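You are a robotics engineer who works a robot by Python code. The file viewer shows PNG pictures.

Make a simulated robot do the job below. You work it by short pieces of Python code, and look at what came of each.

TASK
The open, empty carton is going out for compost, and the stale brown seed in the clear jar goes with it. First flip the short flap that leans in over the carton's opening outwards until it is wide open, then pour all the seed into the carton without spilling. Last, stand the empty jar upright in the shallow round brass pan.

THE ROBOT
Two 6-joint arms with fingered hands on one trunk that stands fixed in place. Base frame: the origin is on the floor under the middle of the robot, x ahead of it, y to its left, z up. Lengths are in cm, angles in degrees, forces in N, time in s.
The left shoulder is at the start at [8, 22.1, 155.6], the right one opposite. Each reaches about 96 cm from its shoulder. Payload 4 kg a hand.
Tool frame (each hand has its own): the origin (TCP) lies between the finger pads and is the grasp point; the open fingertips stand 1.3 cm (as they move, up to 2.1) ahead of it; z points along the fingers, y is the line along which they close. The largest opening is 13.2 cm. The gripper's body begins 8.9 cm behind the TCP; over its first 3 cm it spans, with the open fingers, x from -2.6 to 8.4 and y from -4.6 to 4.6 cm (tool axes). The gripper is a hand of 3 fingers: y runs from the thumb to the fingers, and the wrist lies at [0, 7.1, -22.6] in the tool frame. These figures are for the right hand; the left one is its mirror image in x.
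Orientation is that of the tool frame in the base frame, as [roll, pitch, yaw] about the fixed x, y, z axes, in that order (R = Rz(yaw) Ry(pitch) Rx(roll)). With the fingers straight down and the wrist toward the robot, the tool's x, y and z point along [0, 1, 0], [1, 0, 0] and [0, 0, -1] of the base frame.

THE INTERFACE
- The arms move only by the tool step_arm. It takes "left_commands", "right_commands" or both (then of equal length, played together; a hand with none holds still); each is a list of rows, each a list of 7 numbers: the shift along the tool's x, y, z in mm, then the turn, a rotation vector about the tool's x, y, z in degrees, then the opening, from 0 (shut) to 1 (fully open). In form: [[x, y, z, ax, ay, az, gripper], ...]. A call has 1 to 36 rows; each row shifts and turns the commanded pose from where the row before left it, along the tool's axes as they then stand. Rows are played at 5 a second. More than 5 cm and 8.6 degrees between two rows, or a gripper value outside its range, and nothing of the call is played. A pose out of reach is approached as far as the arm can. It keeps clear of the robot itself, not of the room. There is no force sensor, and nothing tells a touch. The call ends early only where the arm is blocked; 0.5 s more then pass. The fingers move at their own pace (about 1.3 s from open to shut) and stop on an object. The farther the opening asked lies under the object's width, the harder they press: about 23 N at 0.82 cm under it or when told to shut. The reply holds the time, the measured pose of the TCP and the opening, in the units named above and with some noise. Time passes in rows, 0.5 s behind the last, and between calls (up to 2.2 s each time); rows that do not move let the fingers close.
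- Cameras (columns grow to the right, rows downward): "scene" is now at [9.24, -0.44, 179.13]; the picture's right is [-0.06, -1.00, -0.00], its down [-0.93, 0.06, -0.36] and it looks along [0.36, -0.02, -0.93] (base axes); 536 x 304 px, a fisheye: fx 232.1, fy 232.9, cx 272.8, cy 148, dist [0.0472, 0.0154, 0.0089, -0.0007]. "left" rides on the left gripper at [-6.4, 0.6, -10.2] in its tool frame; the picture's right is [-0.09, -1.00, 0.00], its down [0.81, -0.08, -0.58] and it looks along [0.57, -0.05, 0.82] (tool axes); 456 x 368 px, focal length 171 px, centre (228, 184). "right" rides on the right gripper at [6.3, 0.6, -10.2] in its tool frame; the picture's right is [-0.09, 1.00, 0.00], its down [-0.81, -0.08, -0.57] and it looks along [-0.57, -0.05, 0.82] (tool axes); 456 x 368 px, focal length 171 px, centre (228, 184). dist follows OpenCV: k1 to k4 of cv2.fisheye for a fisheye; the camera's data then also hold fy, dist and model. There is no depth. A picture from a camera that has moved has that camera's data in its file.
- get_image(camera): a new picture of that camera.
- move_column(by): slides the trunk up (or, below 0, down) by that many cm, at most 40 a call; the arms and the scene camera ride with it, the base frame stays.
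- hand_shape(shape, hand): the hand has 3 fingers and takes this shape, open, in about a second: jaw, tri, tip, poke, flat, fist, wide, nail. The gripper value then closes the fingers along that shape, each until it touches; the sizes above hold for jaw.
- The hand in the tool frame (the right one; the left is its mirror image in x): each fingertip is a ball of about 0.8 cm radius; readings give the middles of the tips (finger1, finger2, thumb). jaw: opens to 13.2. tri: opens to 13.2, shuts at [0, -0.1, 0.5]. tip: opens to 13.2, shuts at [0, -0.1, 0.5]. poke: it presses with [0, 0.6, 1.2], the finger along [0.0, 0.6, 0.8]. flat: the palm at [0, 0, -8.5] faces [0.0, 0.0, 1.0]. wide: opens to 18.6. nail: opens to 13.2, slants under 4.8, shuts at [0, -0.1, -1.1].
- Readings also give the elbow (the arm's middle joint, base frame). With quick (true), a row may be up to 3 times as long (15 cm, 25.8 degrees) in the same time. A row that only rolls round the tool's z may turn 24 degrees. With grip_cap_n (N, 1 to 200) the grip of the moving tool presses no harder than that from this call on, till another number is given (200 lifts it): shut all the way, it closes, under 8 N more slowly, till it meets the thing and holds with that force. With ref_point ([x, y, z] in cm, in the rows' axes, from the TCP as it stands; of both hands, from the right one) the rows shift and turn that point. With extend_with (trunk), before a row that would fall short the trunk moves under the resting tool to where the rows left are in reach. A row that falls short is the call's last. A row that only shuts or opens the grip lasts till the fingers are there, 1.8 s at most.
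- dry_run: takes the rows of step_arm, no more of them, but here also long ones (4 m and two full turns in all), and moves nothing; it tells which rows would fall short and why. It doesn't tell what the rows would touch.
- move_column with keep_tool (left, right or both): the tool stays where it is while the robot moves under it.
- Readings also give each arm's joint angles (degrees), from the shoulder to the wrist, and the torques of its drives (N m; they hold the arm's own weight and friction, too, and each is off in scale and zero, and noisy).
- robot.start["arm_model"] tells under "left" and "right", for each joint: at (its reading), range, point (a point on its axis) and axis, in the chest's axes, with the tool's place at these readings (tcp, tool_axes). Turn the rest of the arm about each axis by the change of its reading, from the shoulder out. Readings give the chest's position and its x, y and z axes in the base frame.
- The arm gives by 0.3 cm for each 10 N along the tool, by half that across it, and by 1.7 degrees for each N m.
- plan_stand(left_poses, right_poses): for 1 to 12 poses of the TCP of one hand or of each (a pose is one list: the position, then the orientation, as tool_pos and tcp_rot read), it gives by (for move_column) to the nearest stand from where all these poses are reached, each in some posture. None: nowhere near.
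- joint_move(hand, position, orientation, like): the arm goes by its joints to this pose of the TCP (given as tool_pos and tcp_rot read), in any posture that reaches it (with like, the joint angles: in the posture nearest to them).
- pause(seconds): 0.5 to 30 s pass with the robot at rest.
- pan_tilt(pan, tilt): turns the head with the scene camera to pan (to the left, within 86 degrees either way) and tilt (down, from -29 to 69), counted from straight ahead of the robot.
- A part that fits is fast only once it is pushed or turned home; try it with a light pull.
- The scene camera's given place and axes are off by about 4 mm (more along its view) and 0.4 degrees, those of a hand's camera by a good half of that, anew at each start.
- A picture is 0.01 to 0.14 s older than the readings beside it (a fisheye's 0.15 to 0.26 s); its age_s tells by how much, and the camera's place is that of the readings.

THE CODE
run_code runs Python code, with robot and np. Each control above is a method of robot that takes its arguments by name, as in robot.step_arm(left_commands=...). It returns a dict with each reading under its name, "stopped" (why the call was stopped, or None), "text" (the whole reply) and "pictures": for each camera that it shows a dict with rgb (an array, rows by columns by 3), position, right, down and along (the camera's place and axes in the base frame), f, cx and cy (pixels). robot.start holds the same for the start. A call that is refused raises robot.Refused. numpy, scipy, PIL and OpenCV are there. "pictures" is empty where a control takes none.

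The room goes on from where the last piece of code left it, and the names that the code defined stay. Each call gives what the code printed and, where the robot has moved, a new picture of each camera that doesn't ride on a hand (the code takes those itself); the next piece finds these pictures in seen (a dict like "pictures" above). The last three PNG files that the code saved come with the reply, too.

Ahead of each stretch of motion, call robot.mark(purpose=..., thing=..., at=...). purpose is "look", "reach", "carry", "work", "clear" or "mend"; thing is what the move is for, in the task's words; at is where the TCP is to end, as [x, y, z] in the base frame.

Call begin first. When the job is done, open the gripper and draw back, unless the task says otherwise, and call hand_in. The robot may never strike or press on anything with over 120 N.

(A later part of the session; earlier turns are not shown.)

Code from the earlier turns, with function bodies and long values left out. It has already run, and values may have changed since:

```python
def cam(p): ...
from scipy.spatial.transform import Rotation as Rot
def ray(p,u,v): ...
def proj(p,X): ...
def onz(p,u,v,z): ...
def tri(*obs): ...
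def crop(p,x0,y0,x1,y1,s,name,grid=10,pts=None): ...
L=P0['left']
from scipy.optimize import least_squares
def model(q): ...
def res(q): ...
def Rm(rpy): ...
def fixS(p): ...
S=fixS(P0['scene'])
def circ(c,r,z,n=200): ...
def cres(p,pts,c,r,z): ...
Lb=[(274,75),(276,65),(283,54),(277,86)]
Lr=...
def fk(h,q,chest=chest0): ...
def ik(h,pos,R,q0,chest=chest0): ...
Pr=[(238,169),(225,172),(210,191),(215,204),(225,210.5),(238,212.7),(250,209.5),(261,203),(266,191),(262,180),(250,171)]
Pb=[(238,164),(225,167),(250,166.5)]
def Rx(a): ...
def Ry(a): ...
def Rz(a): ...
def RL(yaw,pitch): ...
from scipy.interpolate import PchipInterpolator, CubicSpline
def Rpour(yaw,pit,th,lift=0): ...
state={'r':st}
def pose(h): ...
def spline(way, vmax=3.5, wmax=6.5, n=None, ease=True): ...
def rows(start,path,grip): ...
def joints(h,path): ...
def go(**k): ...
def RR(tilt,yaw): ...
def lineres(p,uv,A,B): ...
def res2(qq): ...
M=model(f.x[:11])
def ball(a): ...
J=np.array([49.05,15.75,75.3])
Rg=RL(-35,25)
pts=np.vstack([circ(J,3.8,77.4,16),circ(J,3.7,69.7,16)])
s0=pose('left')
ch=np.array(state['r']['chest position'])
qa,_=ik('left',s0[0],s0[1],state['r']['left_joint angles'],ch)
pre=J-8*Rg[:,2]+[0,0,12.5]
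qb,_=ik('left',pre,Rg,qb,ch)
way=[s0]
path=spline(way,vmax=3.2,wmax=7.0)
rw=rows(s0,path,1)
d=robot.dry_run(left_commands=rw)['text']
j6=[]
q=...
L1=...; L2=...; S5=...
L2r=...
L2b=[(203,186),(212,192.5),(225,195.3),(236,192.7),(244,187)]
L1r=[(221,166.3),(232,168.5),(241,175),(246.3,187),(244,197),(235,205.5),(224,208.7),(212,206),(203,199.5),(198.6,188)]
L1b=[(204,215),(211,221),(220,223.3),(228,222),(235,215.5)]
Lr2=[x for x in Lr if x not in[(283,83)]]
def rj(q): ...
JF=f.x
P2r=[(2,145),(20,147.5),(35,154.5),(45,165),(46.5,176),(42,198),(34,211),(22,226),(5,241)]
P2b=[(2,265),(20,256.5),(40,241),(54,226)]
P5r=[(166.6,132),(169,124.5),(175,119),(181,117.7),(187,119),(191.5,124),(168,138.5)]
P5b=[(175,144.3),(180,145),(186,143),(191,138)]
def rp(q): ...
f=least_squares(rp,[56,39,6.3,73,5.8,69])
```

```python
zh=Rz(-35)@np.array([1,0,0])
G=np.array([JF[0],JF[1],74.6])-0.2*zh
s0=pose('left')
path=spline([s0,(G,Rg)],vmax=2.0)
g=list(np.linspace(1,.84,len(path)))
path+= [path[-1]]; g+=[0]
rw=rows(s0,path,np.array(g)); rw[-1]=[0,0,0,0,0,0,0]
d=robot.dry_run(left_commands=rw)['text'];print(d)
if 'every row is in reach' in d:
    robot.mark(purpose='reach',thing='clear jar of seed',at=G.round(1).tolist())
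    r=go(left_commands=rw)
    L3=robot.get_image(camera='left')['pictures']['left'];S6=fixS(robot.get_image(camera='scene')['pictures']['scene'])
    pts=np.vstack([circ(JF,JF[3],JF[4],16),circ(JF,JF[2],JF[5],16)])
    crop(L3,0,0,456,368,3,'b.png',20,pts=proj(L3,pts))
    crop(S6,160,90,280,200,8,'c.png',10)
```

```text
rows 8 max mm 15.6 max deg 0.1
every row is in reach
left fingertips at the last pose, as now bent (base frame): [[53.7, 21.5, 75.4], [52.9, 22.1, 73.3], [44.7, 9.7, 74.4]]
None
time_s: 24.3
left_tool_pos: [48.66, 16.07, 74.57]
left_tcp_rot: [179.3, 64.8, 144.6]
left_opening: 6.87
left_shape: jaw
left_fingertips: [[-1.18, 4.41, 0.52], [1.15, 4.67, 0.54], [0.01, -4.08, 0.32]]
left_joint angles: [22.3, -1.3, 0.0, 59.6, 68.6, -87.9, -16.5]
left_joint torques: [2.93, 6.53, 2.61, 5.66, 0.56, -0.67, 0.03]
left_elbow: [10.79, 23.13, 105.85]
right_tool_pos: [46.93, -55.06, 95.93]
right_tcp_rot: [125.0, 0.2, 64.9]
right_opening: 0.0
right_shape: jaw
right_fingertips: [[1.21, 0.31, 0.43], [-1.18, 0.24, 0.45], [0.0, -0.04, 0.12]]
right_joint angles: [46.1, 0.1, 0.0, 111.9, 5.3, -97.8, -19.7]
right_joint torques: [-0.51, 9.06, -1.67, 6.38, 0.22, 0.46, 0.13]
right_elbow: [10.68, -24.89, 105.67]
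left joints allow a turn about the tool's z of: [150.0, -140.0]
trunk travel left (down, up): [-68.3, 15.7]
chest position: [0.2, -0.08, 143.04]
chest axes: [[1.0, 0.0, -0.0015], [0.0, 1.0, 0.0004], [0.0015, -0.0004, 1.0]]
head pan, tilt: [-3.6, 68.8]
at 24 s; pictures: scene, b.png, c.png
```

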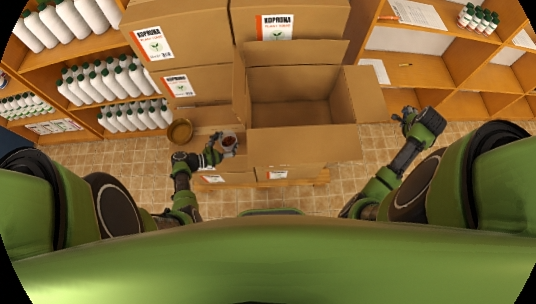

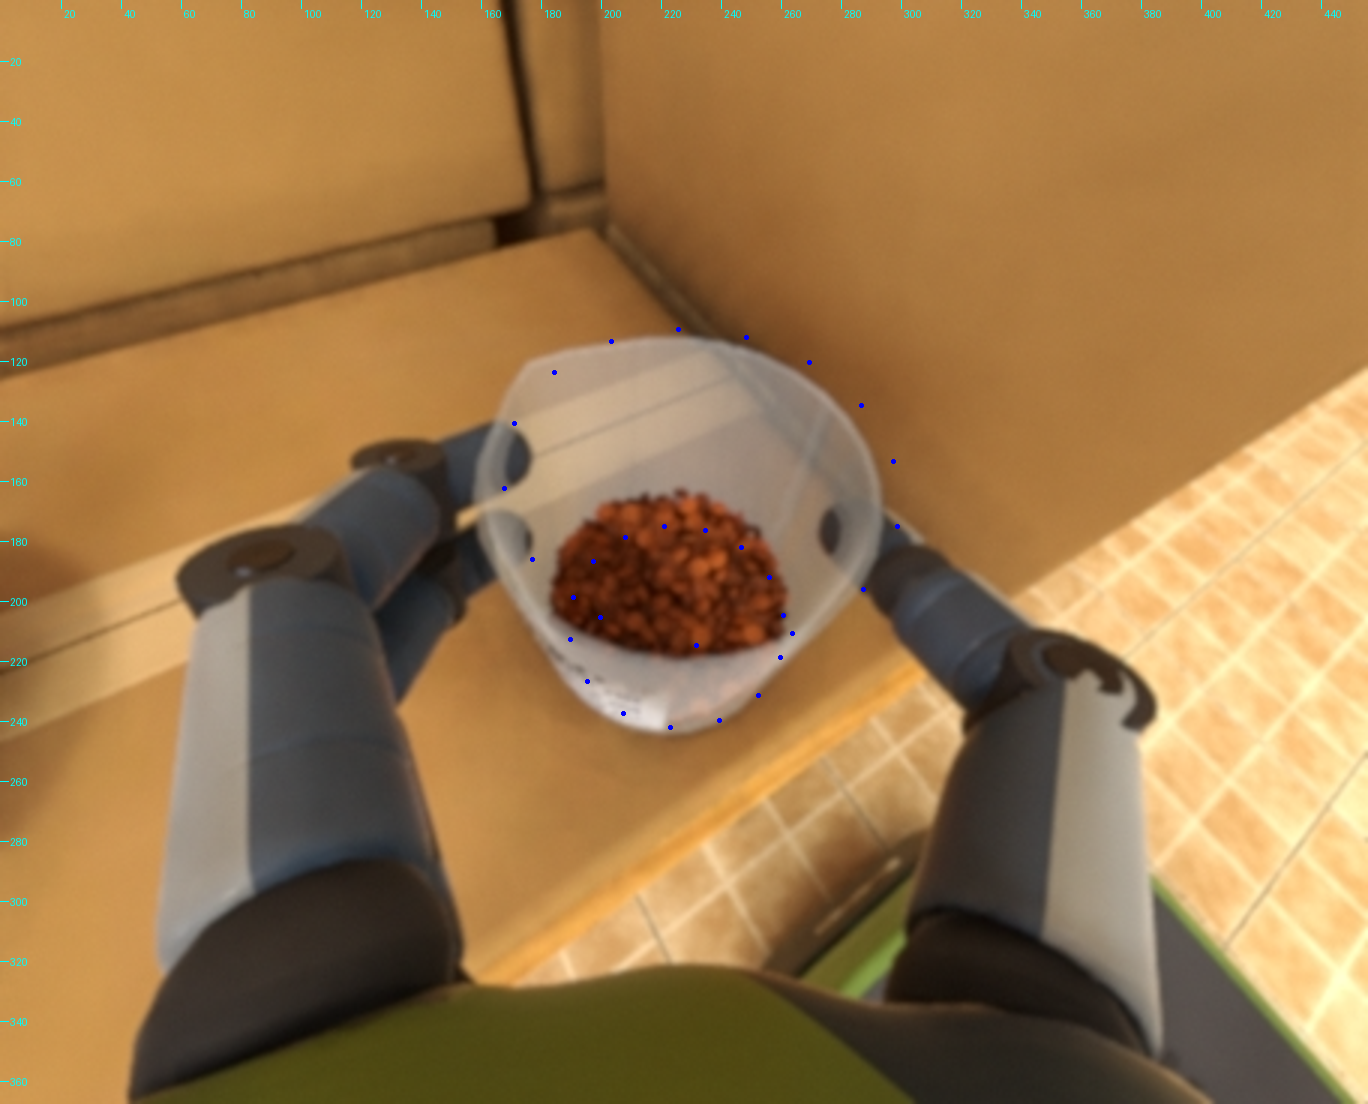

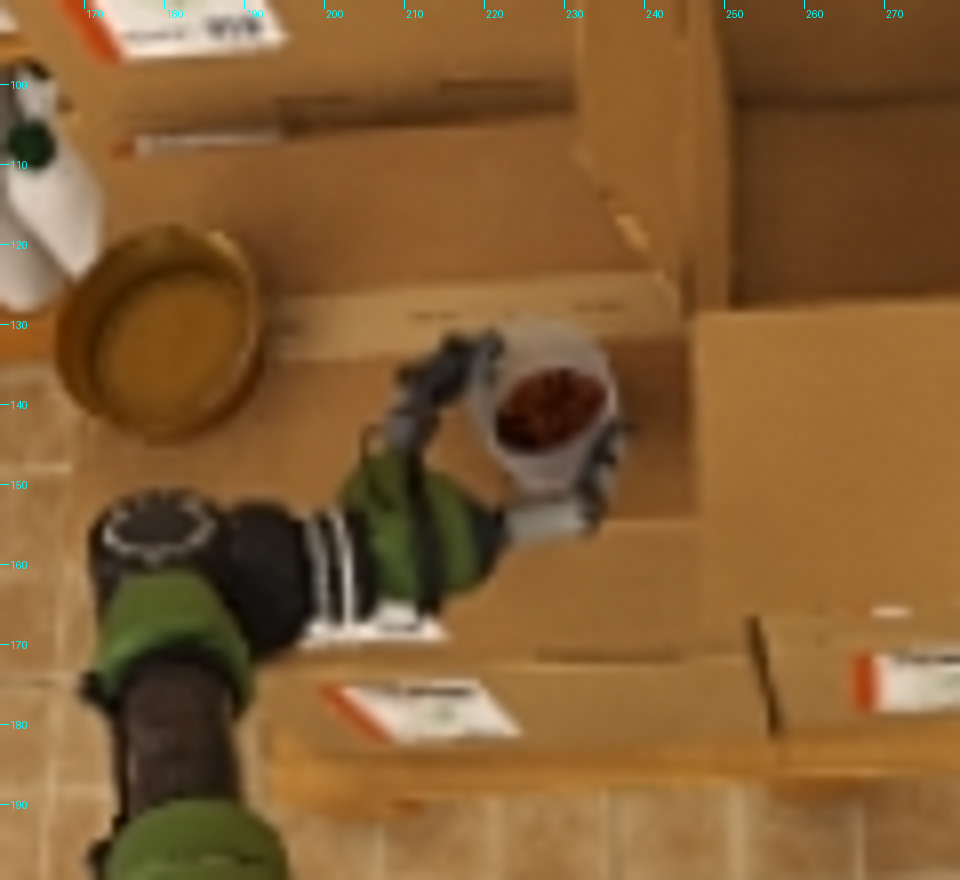

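```python
s0=pose('left'); Gp,GR=s0
def fitjar(p,rim,base,q0):
    def r(q):
        c=q[:3]; a=np.array([q[3],q[4],1]);a/=np.linalg.norm(a); out=[]
        for pts_,h,rad in((rim,8.25,JF[3]*q[5]),(base,0,JF[2]*q[5])):
            cc=c+a*h
            for u,v in pts_:
                o,d=ray(p,u,v);X=o+d*((cc-o)@a)/(d@a);out.append((np.linalg.norm(X-cc)-rad)*p['f']/np.linalg.norm(X-o))
        return np.array(out+[(q[5]-1)*100])
    return least_squares(r,q0)
rim3=[(222,111.5),(250,116),(275,131),(290,151),(293,170),(283,195),(260,213),(232,219),(200,213),(175,197),(160,175),(158,160)]
base3=[(200,237),(210,242),(222,244.5),(236,242),(248,235)]
f=fitjar(L3,rim3,base3,[48.8,16,68.5,0,0,1]);print(f.x.round(3),f.fun.round(1))
jb=GR.T@(f.x[:3]-Gp); ja=GR.T@np.array([f.x[3],f.x[4],1]); ja/=np.linalg.norm(ja); print('jar base/axis in tool',jb.round(2),ja.round(3))
# rough clearance model
def boxdist(P,c,R,h): 
    q=np.abs((P-c)@R)-h; return np.linalg.norm(np.maximum(q,0),axis=1)
def plate(a,b,c,t=.3):
    a,b,c=map(np.array,(a,b,c));u=b-a;v=c-a;v=v-u*(u@v)/(u@u);n=np.cross(u,v)
    return (a+u/2+v/2,np.stack([u/np.linalg.norm(u),v/np.linalg.norm(v),n/np.linalg.norm(n)],1),np.array([np.linalg.norm(u)/2,np.linalg.norm(v)/2,t]))
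OB={'lflap':plate(M['nl'],M['fl'],M['Ln']),'nflap':plate(M['nl'],M['nr'],M['Nl']+[0,0,.7]),'fflap':plate(M['fl'],M['fr'],M['Fl']),
    'lwall':plate(M['nl'],M['fl'],M['nl']-[0,0,27]),'nwall':plate(M['nl'],M['nr'],M['nl']-[0,0,27]),'back':plate((71.5,47,60),(71.5,-33,60),(71.5,47,125))}
def spheres(p,R,q,ch,jar=True):
    loc=[((0,0,-10.5),4.8),((0,1.5,-14),4.5),((0,4,-18),4.8),((0,7.1,-22.6),6),((-6.8,.6,-11),2),((-4.5,.6,-12),2),((0,-6.3,-3.5),1.4),((1.2,6.5,-3.5),1.4),((-1.2,6.5,-3.5),1.4),((0,-4.2,.4),.9),((1.2,4.6,.4),.9),((-1.2,4.6,.4),.9)]
    if jar:
        e1=np.cross(ja,[0,1,0]);e1/=np.linalg.norm(e1);e2=np.cross(ja,e1)
        loc+=[(jb+ja*h+3.9*(np.cos(t)*e1+np.sin(t)*e2),.1) for h in(0,8.25) for t in np.arange(0,6.28,.5)]
    P=[p+R@np.array(l) for l,_ in loc];r=[x for _,x in loc]
    pts=fk('left',q,ch)[2]
    for t in np.linspace(0,1,6): P.append(pts[3]+(pts[5]-pts[3])*t);r.append(6.5 if t<.5 else 5)
    return np.array(P),np.array(r)
def check(path,q=None,jar=True):
    ch=np.array(state['r']['chest position']); q=state['r']['left_joint angles'] if q is None else q
    for p,R in path:
        q,e=ik('left',p,R,q,ch);P,r=spheres(p,R,q,ch,jar)
        ds={n:(boxdist(P,*b)-r) for n,b in OB.items()};n=min(ds,key=lambda k:ds[k].min())
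        a=R@ja; dn=np.array([0,0,-1.])-a*(-a[2]);dn/=np.linalg.norm(dn)+1e-9
        print(p.round(1),q.round(0)[[0,1,3,4,5,6]],round(e,1),n,ds[n].min().round(1),ds[n].argmin(),'tilt',np.degrees(np.arccos(np.clip(a[2],-1,1))).round(0),'lip',(p+R@(jb+8.25*ja)+3.8*dn).round(0))
    return q
YW=-18
carry=spline([s0,((49.2,17.2,80),RL(-34,25)),((51.5,19.3,100),RL(-27,25)),((55,17,116),RL(-20,25)),((57,8,119),RL(YW,25)),((58,-2,116.5),Rpour(YW,25,10,2)),((58.5,-7,110.5),Rpour(YW,25,35,6))],vmax=3.0,wmax=5.5)
q=check(carry)
pour=spline([carry[-1],((58.7,-8,108),Rpour(YW,25,60,9)),((59,-8.5,106.5),Rpour(YW,25,90,12)),((59,-9,106.5),Rpour(YW,25,120,12)),((59,-9.5,107),Rpour(YW,25,145,12))],vmax=3.0,wmax=7)
check(pour,q)
rwc=rows(s0,carry,0); print(robot.dry_run(left_commands=rwc)['text'])
print(robot.dry_run(left_commands=rows(s0,carry[2::3]+pour,0))['text'])
```

```text
[4.8764e+01 1.6261e+01 6.8386e+01 1.0000e-02 1.1000e-02 1.0010e+00] [-0.1 -0.1 -0.6  0.3  0.2 -0.1  0.5  0.3 -0.6 -0.7  0.5  0.8 -0.3 -0.5
 -0.1 -0.   0.4  0.1]
jar base/axis in tool [5.61 0.18 2.61] [-0.906  0.02  -0.424]
[48.8 16.3 75.6] [ 22.  -2.  62.  69. -89. -15.] 0.0 lwall 5.2 6 tilt 1.0 lip [51. 19. 78.]
[49.  16.8 77.7] [ 23.  -3.  68.  69. -91. -11.] 0.0 lwall 5.6 6 tilt 1.0 lip [51. 20. 80.]
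[49.3 17.3 80.5] [ 24.  -5.  75.  69. -93.  -6.] 0.0 lwall 6.0 6 tilt 1.0 lip [51. 21. 83.]
[49.5 17.7 83.4] [ 24.  -7.  82.  69. -94.  -1.] 0.0 lwall 6.3 6 tilt 1.0 lip [51. 21. 85.]
[49.8 18.1 86.3] [ 24.  -8.  88.  70. -96.   4.] 0.0 lwall 6.7 6 tilt 1.0 lip [52. 22. 88.]
[50.1 18.5 89.2] [ 25.  -9.  94.  70. -97.   9.] 0.0 lwall 6.9 6 tilt 1.0 lip [52. 22. 91.]
[50.5 18.8 92. ] [ 25. -10. 100.  71. -97.  14.] 0.0 lwall 7.2 6 tilt 1.0 lip [52. 23. 94.]
[50.8 19.1 94.9] [ 25. -10. 105.  72. -98.  19.] 0.0 lflap 7.0 6 tilt 1.0 lip [52. 23. 97.]
[51.2 19.3 97.8] [ 24. -10. 109.  72. -98.  24.] 0.0 lflap 6.4 6 tilt 1.0 lip [ 53.  23. 100.]
[ 51.6  19.3 100.7] [ 24. -10. 114.  72. -98.  29.] 0.0 lflap 5.7 6 tilt 1.0 lip [ 53.  23. 103.]
[ 52.1  19.2 103.8] [ 23.  -9. 118.  73. -97.  35.] 0.0 lflap 4.8 6 tilt 1.0 lip [ 54.  23. 106.]
[ 52.7  18.9 107.1] [ 22.  -7. 123.  72. -97.  41.] 0.0 lflap 3.8 6 tilt 1.0 lip [ 54.  23. 109.]
[ 53.4  18.5 110.3] [ 20.  -5. 127.  72. -96.  48.] 0.0 lflap 4.3 6 tilt 1.0 lip [ 55.  22. 112.]
[ 54.1  18.  113.1] [ 18.  -3. 129.  71. -95.  53.] 0.0 lflap 5.2 16 tilt 1.0 lip [ 55.  22. 115.]
[ 54.7  17.3 115.3] [ 17.  -1. 131.  69. -95.  58.] 0.0 lflap 4.4 16 tilt 1.0 lip [ 56.  21. 117.]
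[ 55.3  16.3 116.7] [ 14.   1. 133.  67. -93.  61.] 0.0 lflap 3.8 16 tilt 1.0 lip [ 56.  20. 119.]
[ 56.   13.7 117.9] [  9.   2. 134.  63. -91.  65.] 0.0 lflap 3.2 16 tilt 1.0 lip [ 57.  18. 120.]
[ 56.6  10.4 118.8] [  3.   3. 134.  58. -87.  69.] 0.0 lflap 3.8 18 tilt 1.0 lip [ 58.  14. 121.]
[ 57.1   7.4 119. ] [ -3.   4. 134.  53. -84.  72.] 0.0 lflap 4.0 12 tilt 1.0 lip [ 58.  11. 121.]
[ 57.4   4.3 118.6] [ -9.   5. 133.  48. -82.  73.] 0.0 lflap 3.6 22 tilt 1.0 lip [ 58.   1. 121.]
[ 57.7   1.2 117.8] [-15.   6. 131.  41. -80.  74.] 0.0 lflap 4.1 22 tilt 4.0 lip [ 57.  -2. 120.]
[ 57.9  -1.4 116.8] [-20.   7. 129.  35. -80.  74.] 0.0 lflap 5.5 22 tilt 8.0 lip [ 58.  -5. 118.]
[ 58.1  -3.  115.9] [-23.   8. 127.  30. -80.  74.] 0.0 lflap 6.5 22 tilt 12.0 lip [ 58.  -7. 117.]
[ 58.2  -4.5 114.8] [-27.   9. 124.  25. -80.  73.] 0.0 lflap 7.3 22 tilt 16.0 lip [ 58.  -8. 116.]
[ 58.4  -5.7 113.6] [-30.   9. 122.  20. -81.  72.] 0.0 lflap 8.0 22 tilt 21.0 lip [ 58. -10. 114.]
[ 58.5  -6.6 112.2] [-32.  10. 120.  14. -81.  70.] 0.0 fflap 8.2 19 tilt 27.0 lip [ 58. -11. 112.]
[ 58.5  -6.9 111. ] [-34.  10. 118.  10. -82.  69.] 0.0 fflap 8.0 19 tilt 32.0 lip [ 58. -11. 111.]
[ 58.5  -7.  110.5] [-35.  10. 117.   8. -82.  68.] 0.0 fflap 7.9 19 tilt 34.0 lip [ 58. -11. 110.]
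[ 58.5  -7.1 110.2] [-36.  10. 116.   6. -83.  67.] 0.0 fflap 7.8 19 tilt 37.0 lip [ 58. -11. 110.]
[ 58.6  -7.4 109.6] [-37.  11. 115.   2. -84.  65.] 0.0 fflap 7.7 19 tilt 42.0 lip [ 58. -11. 109.]
[ 58.6  -7.7 108.9] [-39.  12. 112.  -3. -86.  63.] 0.0 fflap 7.5 19 tilt 49.0 lip [ 58. -11. 108.]
[ 58.7  -7.9 108.3] [-41.  12. 110.  -8. -87.  60.] 0.0 fflap 7.3 19 tilt 55.0 lip [ 58. -12. 107.]
[ 58.7  -8.1 107.8] [-43.  13. 108. -13. -89.  57.] 0.0 fflap 7.1 19 tilt 62.0 lip [ 58. -11. 106.]
[ 58.8  -8.2 107.3] [-44.  13. 106. -18. -90.  54.] 0.0 fflap 6.9 19 tilt 69.0 lip [ 58. -11. 105.]
[ 58.9  -8.3 106.9] [-45.  14. 103. -23. -90.  51.] 0.0 fflap 6.7 19 tilt 75.0 lip [ 58. -11. 104.]
[ 59.   -8.4 106.6] [-47.  14. 101. -28. -91.  48.] 0.0 fflap 6.5 19 tilt 82.0 lip [ 58. -11. 103.]
[ 59.   -8.5 106.5] [-48.  14.  99. -33. -91.  45.] 0.0 fflap 6.4 19 tilt 89.0 lip [ 58. -11. 103.]
[ 59.   -8.6 106.5] [-49.  14.  97. -39. -91.  42.] 0.0 fflap 6.4 18 tilt 95.0 lip [ 58. -10. 103.]
[ 59.   -8.7 106.5] [-50.  14.  95. -44. -90.  40.] 0.0 fflap 6.3 18 tilt 102.0 lip [ 59. -10. 103.]
[ 59.   -8.8 106.5] [-51.  14.  94. -49. -90.  37.] 0.0 fflap 6.3 18 tilt 109.0 lip [ 59. -10. 103.]
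[ 59.   -8.9 106.5] [-51.  13.  92. -54. -89.  34.] 0.0 back 6.3 18 tilt 115.0 lip [ 59.  -9. 102.]
[ 59.   -9.1 106.5] [-52.  13.  90. -59. -87.  32.] 0.0 nflap 6.1 4 tilt 122.0 lip [ 59.  -9. 102.]
[ 59.   -9.2 106.6] [-52.  13.  88. -64. -86.  29.] 0.0 nflap 5.4 4 tilt 128.0 lip [ 59.  -9. 103.]
[ 59.   -9.3 106.8] [-52.  12.  87. -69. -85.  27.] 0.0 nwall 4.8 4 tilt 135.0 lip [ 60.  -9. 103.]
[ 59.   -9.4 106.9] [-52.  12.  86. -73. -84.  25.] 0.0 nwall 4.5 4 tilt 140.0 lip [ 60.  -8. 103.]
[ 59.   -9.5 107. ] [-52.  11.  86. -75. -83.  24.] 0.0 nwall 4.4 4 tilt 142.0 lip [ 60.  -8. 103.]
rows 28 max mm 34.5 max deg 5.9
every row is in reach
left fingertips at the last pose, as now bent (base frame): [[60.7, -4.3, 113.7], [60.0, -2.6, 112.1], [57.5, -10.0, 108.1]]
rows 27 max mm 94.3 max deg 15.9
every row is in reach
left fingertips at the last pose, as now bent (base frame): [[58.9, -13.7, 108.7], [58.7, -12.5, 110.7], [59.9, -6.1, 104.8]]
at 24 s; pictures: scene
```

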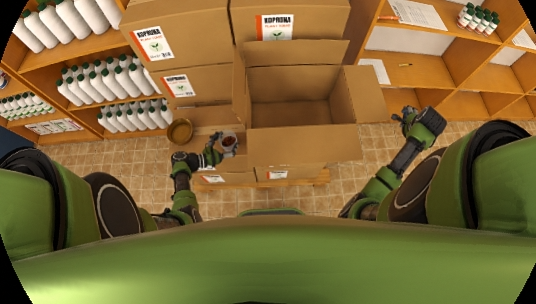

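```python
path=spline([s0,((49.3,17.3,81),RL(-33.5,25))],vmax=2.2)
rw=rows(s0,path,0)
robot.mark(purpose='carry',thing='clear jar of seed',at=[58.5,-7,110.5])
r=go(left_commands=rw)
L4=robot.get_image(camera='left')['pictures']['left']
def jarpts():
    p,R=pose('left'); e1=np.cross(ja,[0,1,0]);e1/=np.linalg.norm(e1);e2=np.cross(ja,e1)
    return np.array([p+R@(jb+ja*h+rad*(np.cos(t)*e1+np.sin(t)*e2)) for h,rad in((0,JF[2]),(8.25,JF[3])) for t in np.arange(0,6.28,.4)])
crop(L4,100,60,360,290,4,'b.png',20,pts=proj(L4,jarpts()))
```

```text
rows 5 max mm 20.6 max deg 0.4
None
time_s: 25.9
left_tool_pos: [49.24, 17.22, 80.96]
left_tcp_rot: [-179.8, 65.1, 146.3]
left_opening: 6.87
left_shape: jaw
left_fingertips: [[-1.18, 4.41, 0.52], [1.15, 4.67, 0.54], [0.01, -4.08, 0.32]]
left_joint angles: [24.0, -6.3, 0.0, 76.9, 68.8, -93.3, -5.1]
left_joint torques: [3.04, 6.71, 2.43, 5.75, 0.95, -0.55, -0.2]
left_elbow: [7.4, 21.89, 105.27]
right_tool_pos: [46.77, -54.88, 96.03]
right_tcp_rot: [125.0, 0.2, 64.9]
right_opening: 0.0
right_shape: jaw
right_fingertips: [[1.21, 0.31, 0.43], [-1.18, 0.24, 0.45], [0.0, -0.04, 0.12]]
right_joint angles: [46.1, 0.1, 0.0, 111.8, 5.3, -97.8, -19.7]
right_joint torques: [-0.27, 9.19, -1.8, 6.64, 0.29, 0.42, 0.12]
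right_elbow: [10.68, -24.89, 105.67]
left joints allow a turn about the tool's z of: [160.0, -150.0]
trunk travel left (down, up): [-68.3, 15.7]
chest position: [0.2, -0.07, 143.04]
chest axes: [[1.0, 0.0, -0.0015], [0.0, 1.0, 0.0004], [0.0015, -0.0004, 1.0]]
head pan, tilt: [-3.6, 68.8]
at 26 s; pictures: scene, b.png
```

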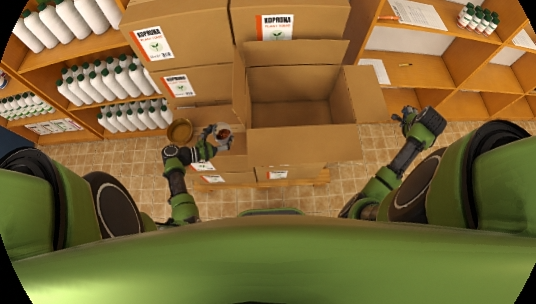

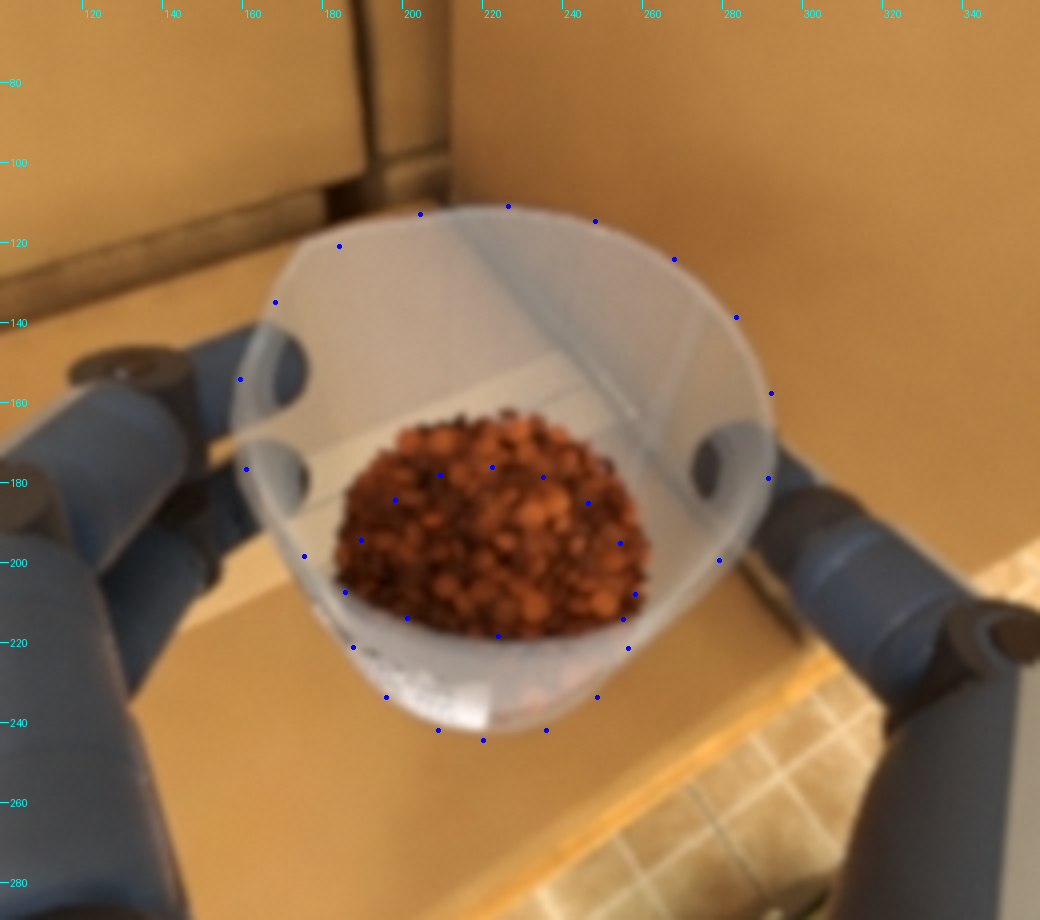

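```python
s0=pose('left')
carry=spline([s0,((51.5,19.3,100),RL(-27,25)),((55,17,116),RL(-20,25)),((57,8,119),RL(YW,25)),((57.5,-2,116.5),Rpour(YW,25,10,2)),((58,-7,110.5),Rpour(YW,25,35,6))],vmax=3.0,wmax=5.5)
rw=rows(s0,carry,0)
d=robot.dry_run(left_commands=rw)['text'];print(d)
if 'every row is in reach' in d:
    robot.mark(purpose='carry',thing='clear jar of seed',at=[58,-7,110.5])
    r=go(left_commands=rw)
    L5=robot.get_image(camera='left')['pictures']['left'];S7=fixS(robot.get_image(camera='scene')['pictures']['scene'])
    crop(L5,0,0,456,368,3,'b.png',20,pts=proj(L5,jarpts()))
    crop(S7,200,20,400,180,5,'a.png',10)
```

```text
rows 26 max mm 34.1 max deg 5.8
every row is in reach
left fingertips at the last pose, as now bent (base frame): [[60.4, -4.3, 113.7], [59.7, -2.6, 112.1], [57.2, -10.0, 108.1]]
None
time_s: 32.4
left_tool_pos: [58.16, -6.83, 110.42]
left_tcp_rot: [128.1, 44.1, 116.1]
left_opening: 6.82
left_shape: jaw
left_fingertips: [[-1.18, 4.41, 0.52], [1.24, 4.56, 0.47], [0.01, -4.08, 0.32]]
left_joint angles: [-35.1, 9.3, 0.0, 118.4, 8.5, -82.9, 68.5]
left_joint torques: [3.45, 12.65, 2.69, 7.48, -0.22, 1.2, -0.29]
left_elbow: [15.92, 16.39, 106.67]
right_tool_pos: [46.77, -54.92, 95.99]
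right_tcp_rot: [125.0, 0.2, 64.8]
right_opening: 0.0
right_shape: jaw
right_fingertips: [[1.21, 0.31, 0.43], [-1.18, 0.24, 0.45], [0.0, -0.04, 0.12]]
right_joint angles: [46.1, 0.1, 0.0, 111.9, 5.3, -97.8, -19.7]
right_joint torques: [-0.45, 8.97, -1.5, 6.65, 0.21, 0.49, 0.18]
right_elbow: [10.68, -24.89, 105.67]
left joints allow a turn about the tool's z of: [260.0, -80.0]
trunk travel left (down, up): [-68.3, 15.7]
chest position: [0.29, -0.03, 143.03]
chest axes: [[1.0, 0.0, -0.0018], [0.0, 1.0, 0.0011], [0.0018, -0.0011, 1.0]]
head pan, tilt: [-3.6, 68.8]
at 32 s; pictures: scene, b.png, a.png
```

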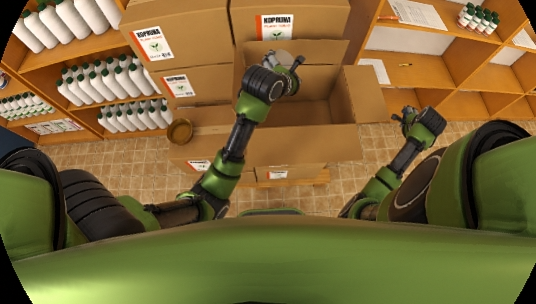

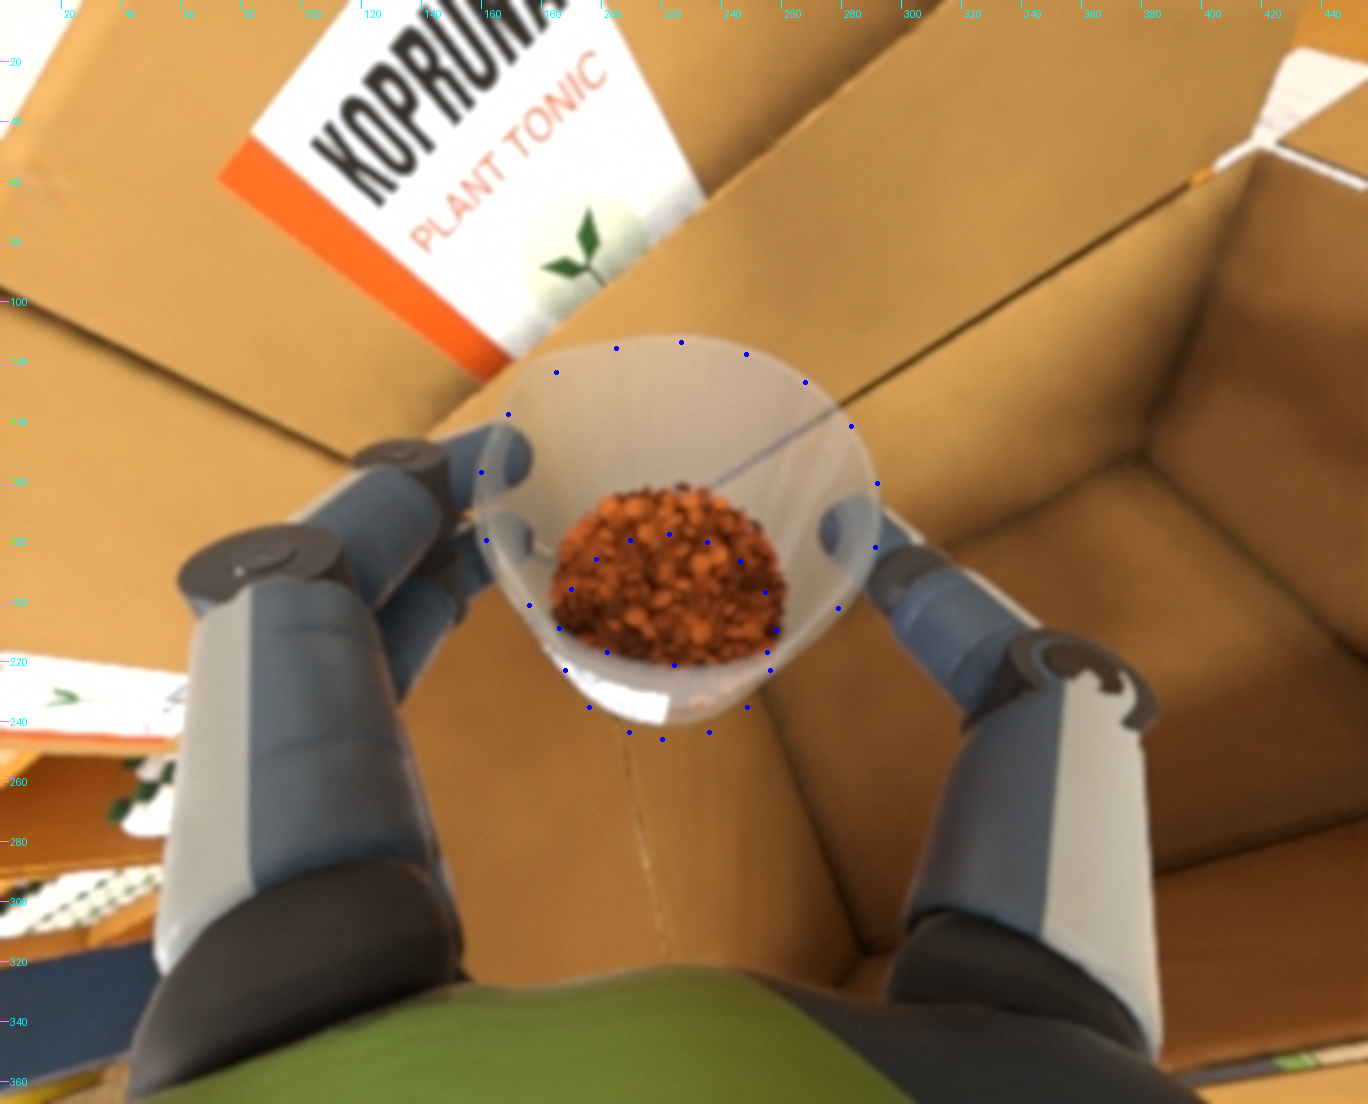

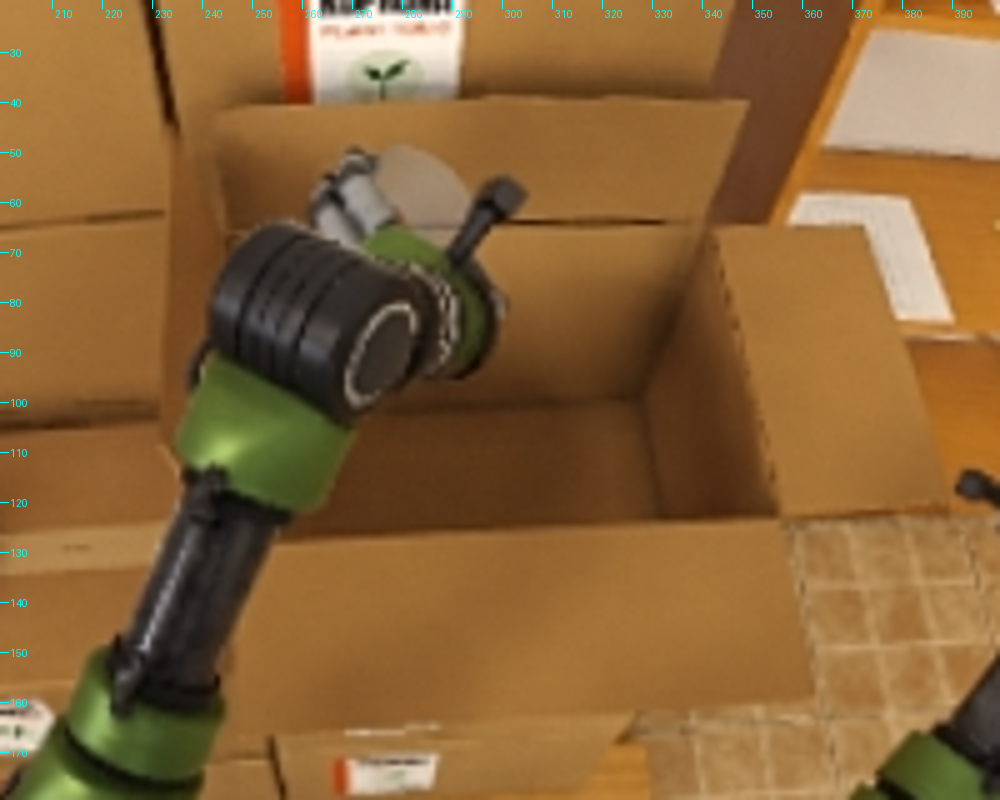

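```python
def tocam(p,h='left'):
    # picture with nominal camera pose in the tool frame (from the grasp picture)
    q=dict(p); q['position']=GR.T@(L3['position']-Gp)
    for k in('right','down','along'): q[k]=GR.T@L3[k]
    return q
def fitjar_t(p,rim,base):
    q=dict(p)
    for k in('position','right','down','along'): q[k]=L3[k]
    f=fitjar(q,rim,base,[48.8,16,68.5,0,0,1]);a=np.array([f.x[3],f.x[4],1]);a/=np.linalg.norm(a)
    b=GR.T@(f.x[:3]-Gp);a=GR.T@a
    print('base',b.round(2),'axis',a.round(3),'pitch',np.degrees(np.arctan2(-a[2],-a[0])).round(1),'side',np.degrees(np.arcsin(a[1])).round(1),'axis at grip',(b+a*(-b[0]/a[0])).round(2),'rms',np.sqrt(np.mean(f.fun**2)).round(2))
    return b,a
crop(L5,145,100,305,255,7,'a.png',10)
crop(L3,145,100,305,255,7,'b.png',10)
fitjar_t(L3,rim3,base3)
fitjar_t(L5,[(222,111),(250,116),(275,131),(290,152),(293,170),(283,196),(260,215),(228,222),(200,216),(175,199),(160,176),(158,160)],[(200,236),(210,240),(222,241.5),(236,239),(248,233)])
```

```text
base [5.61 0.18 2.61] axis [-0.906  0.02  -0.424] pitch 25.1 side 1.1 axis at grip [ 0.    0.31 -0.01] rms 0.42
base [5.55 0.23 2.83] axis [-0.89   0.014 -0.457] pitch 27.2 side 0.8 axis at grip [ 0.    0.32 -0.02] rms 0.53
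at 32 s; pictures: a.png, b.png
```

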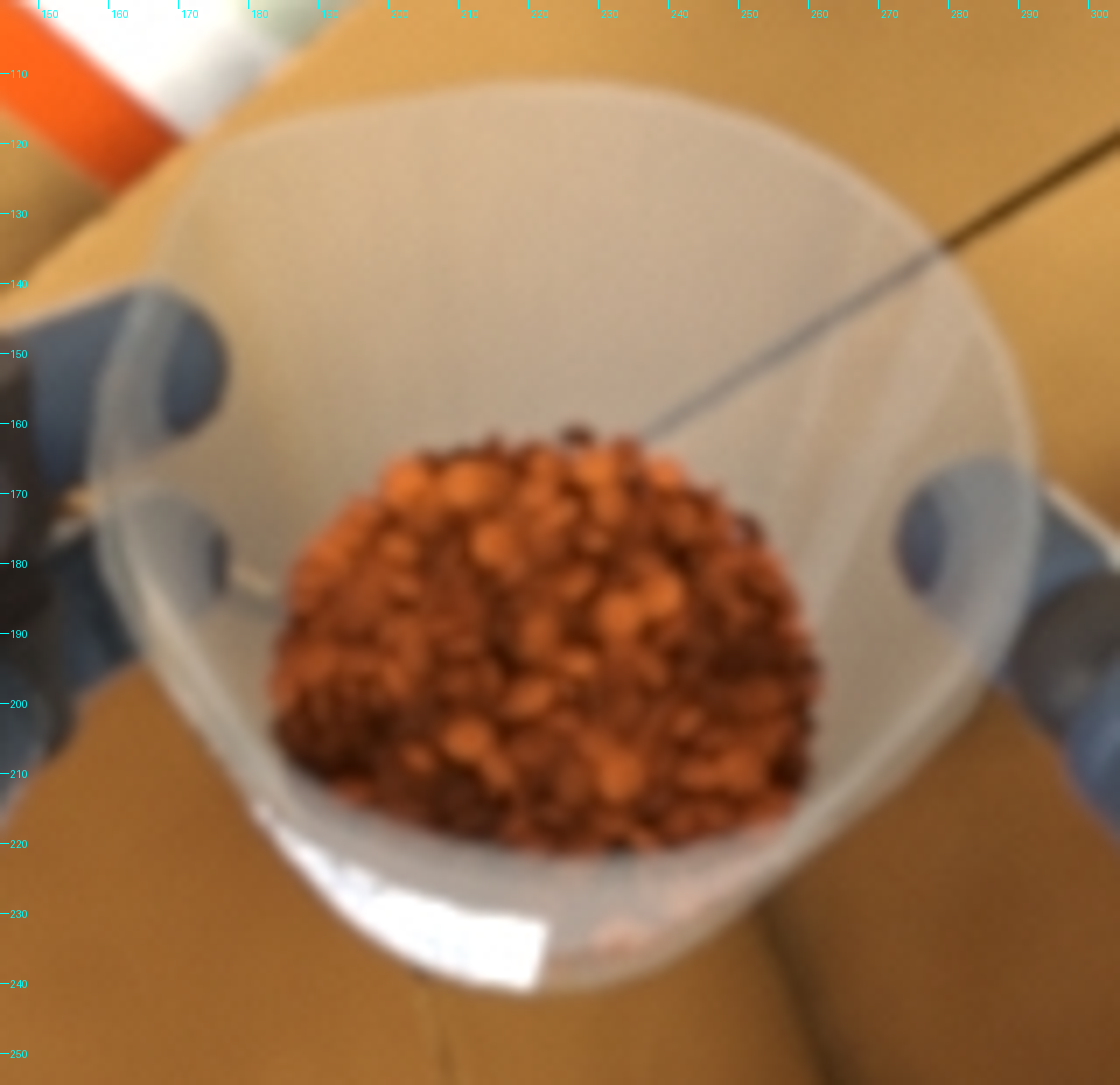

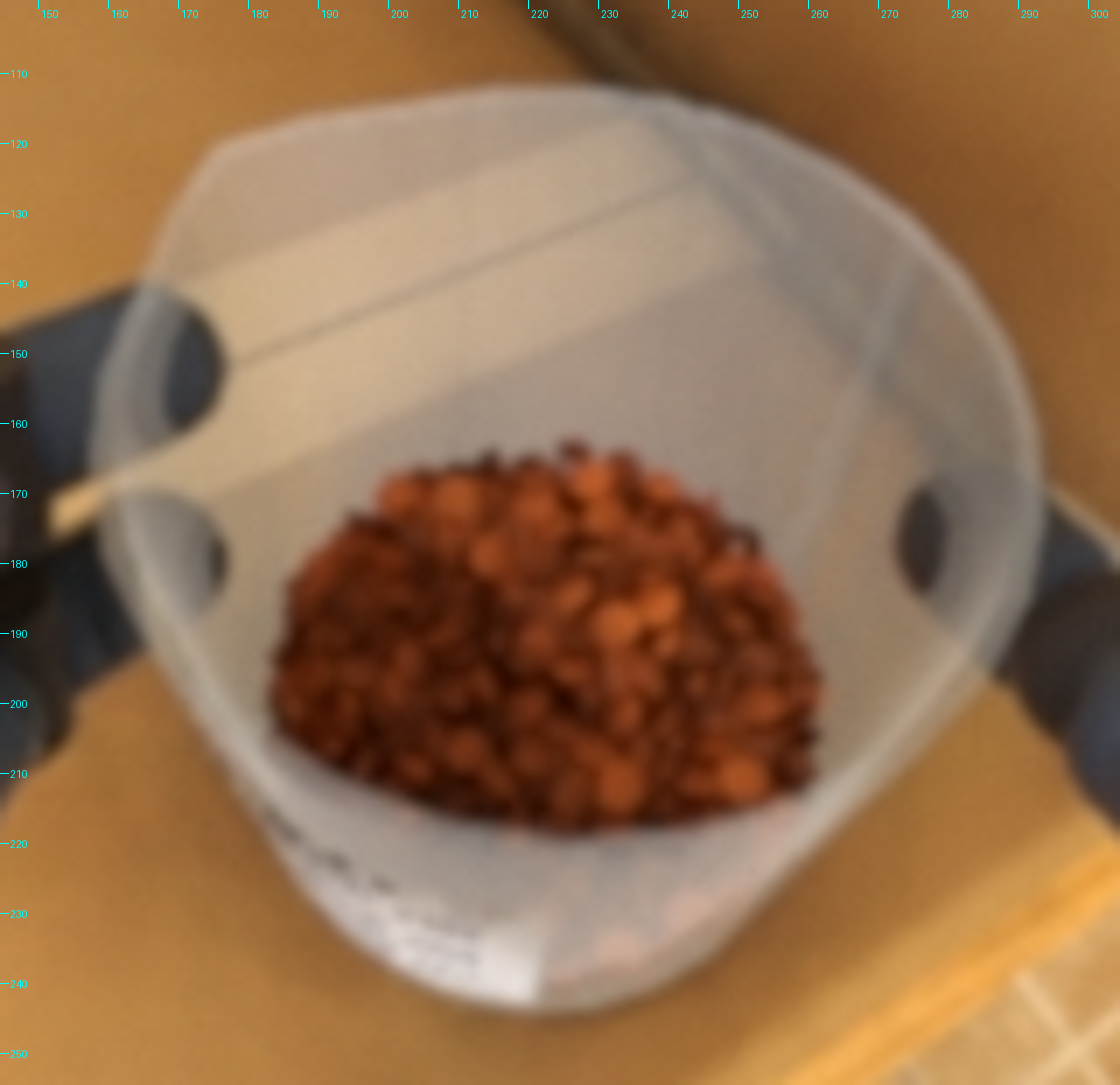

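```python
s0=pose('left')
dth=np.array([2.5,5,6.5,6.5,6,5,4]+[3.3]*16+[4,5,5,4.5,3.2]); ths=35+np.cumsum(dth); print(ths[-1])
kt=[35,60,90,120,146]
fp=PchipInterpolator(kt,np.array([[*s0[0],6],[58.4,-7.9,108,9],[58.6,-8.5,106.5,12],[58.8,-9,106.5,12],[59,-9.5,107,12]]))
pour=[(fp(t)[:3],Rpour(YW,25,t,fp(t)[3])) for t in ths]; pour+=[pour[-1]]*3
rw=rows(s0,pour,0)
d=robot.dry_run(left_commands=rw)['text'];print(d)
if 'every row is in reach' in d:
    robot.mark(purpose='work',thing='pour the seed into the carton',at=pour[-1][0].round(1).tolist())
    r=go(left_commands=rw)
    L6=robot.get_image(camera='left')['pictures']['left'];S8=fixS(robot.get_image(camera='scene')['pictures']['scene'])
    crop(L6,0,0,456,368,3,'b.png',20)
    crop(S8,200,20,400,180,5,'a.png',10)
```

```text
144.99999999999994
rows 31 max mm 7.3 max deg 6.5
every row is in reach
left fingertips at the last pose, as now bent (base frame): [[59.0, -13.8, 108.7], [58.8, -12.5, 110.7], [59.9, -6.2, 104.9]]
None
time_s: 38.6
left_tool_pos: [58.88, -9.55, 107.12]
left_tcp_rot: [74.5, -54.7, 99.2]
left_opening: 6.85
left_shape: jaw
left_fingertips: [[-1.18, 4.41, 0.52], [1.24, 4.56, 0.47], [0.01, -4.08, 0.32]]
left_joint angles: [-52.4, 10.9, 0.0, 86.6, -75.1, -84.1, 23.7]
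left_joint torques: [2.46, 12.99, 2.89, 6.12, -0.94, 0.2, 0.46]
left_elbow: [14.57, 13.64, 106.58]
right_tool_pos: [46.77, -54.92, 96.0]
right_tcp_rot: [125.0, 0.2, 64.8]
right_opening: 0.0
right_shape: jaw
right_fingertips: [[1.21, 0.31, 0.43], [-1.18, 0.24, 0.45], [0.0, -0.04, 0.12]]
right_joint angles: [46.0, 0.1, 0.0, 112.0, 5.3, -97.8, -19.7]
right_joint torques: [-1.04, 9.01, -1.8, 6.55, 0.31, 0.44, 0.2]
right_elbow: [10.56, -24.92, 105.61]
left joints allow a turn about the tool's z of: [140.0, -130.0]
trunk travel left (down, up): [-68.3, 15.7]
chest position: [0.27, -0.06, 143.03]
chest axes: [[1.0, 0.0, -0.0016], [0.0, 1.0, 0.0013], [0.0016, -0.0013, 1.0]]
head pan, tilt: [-3.6, 68.8]
at 39 s; pictures: scene, b.png, a.png
```

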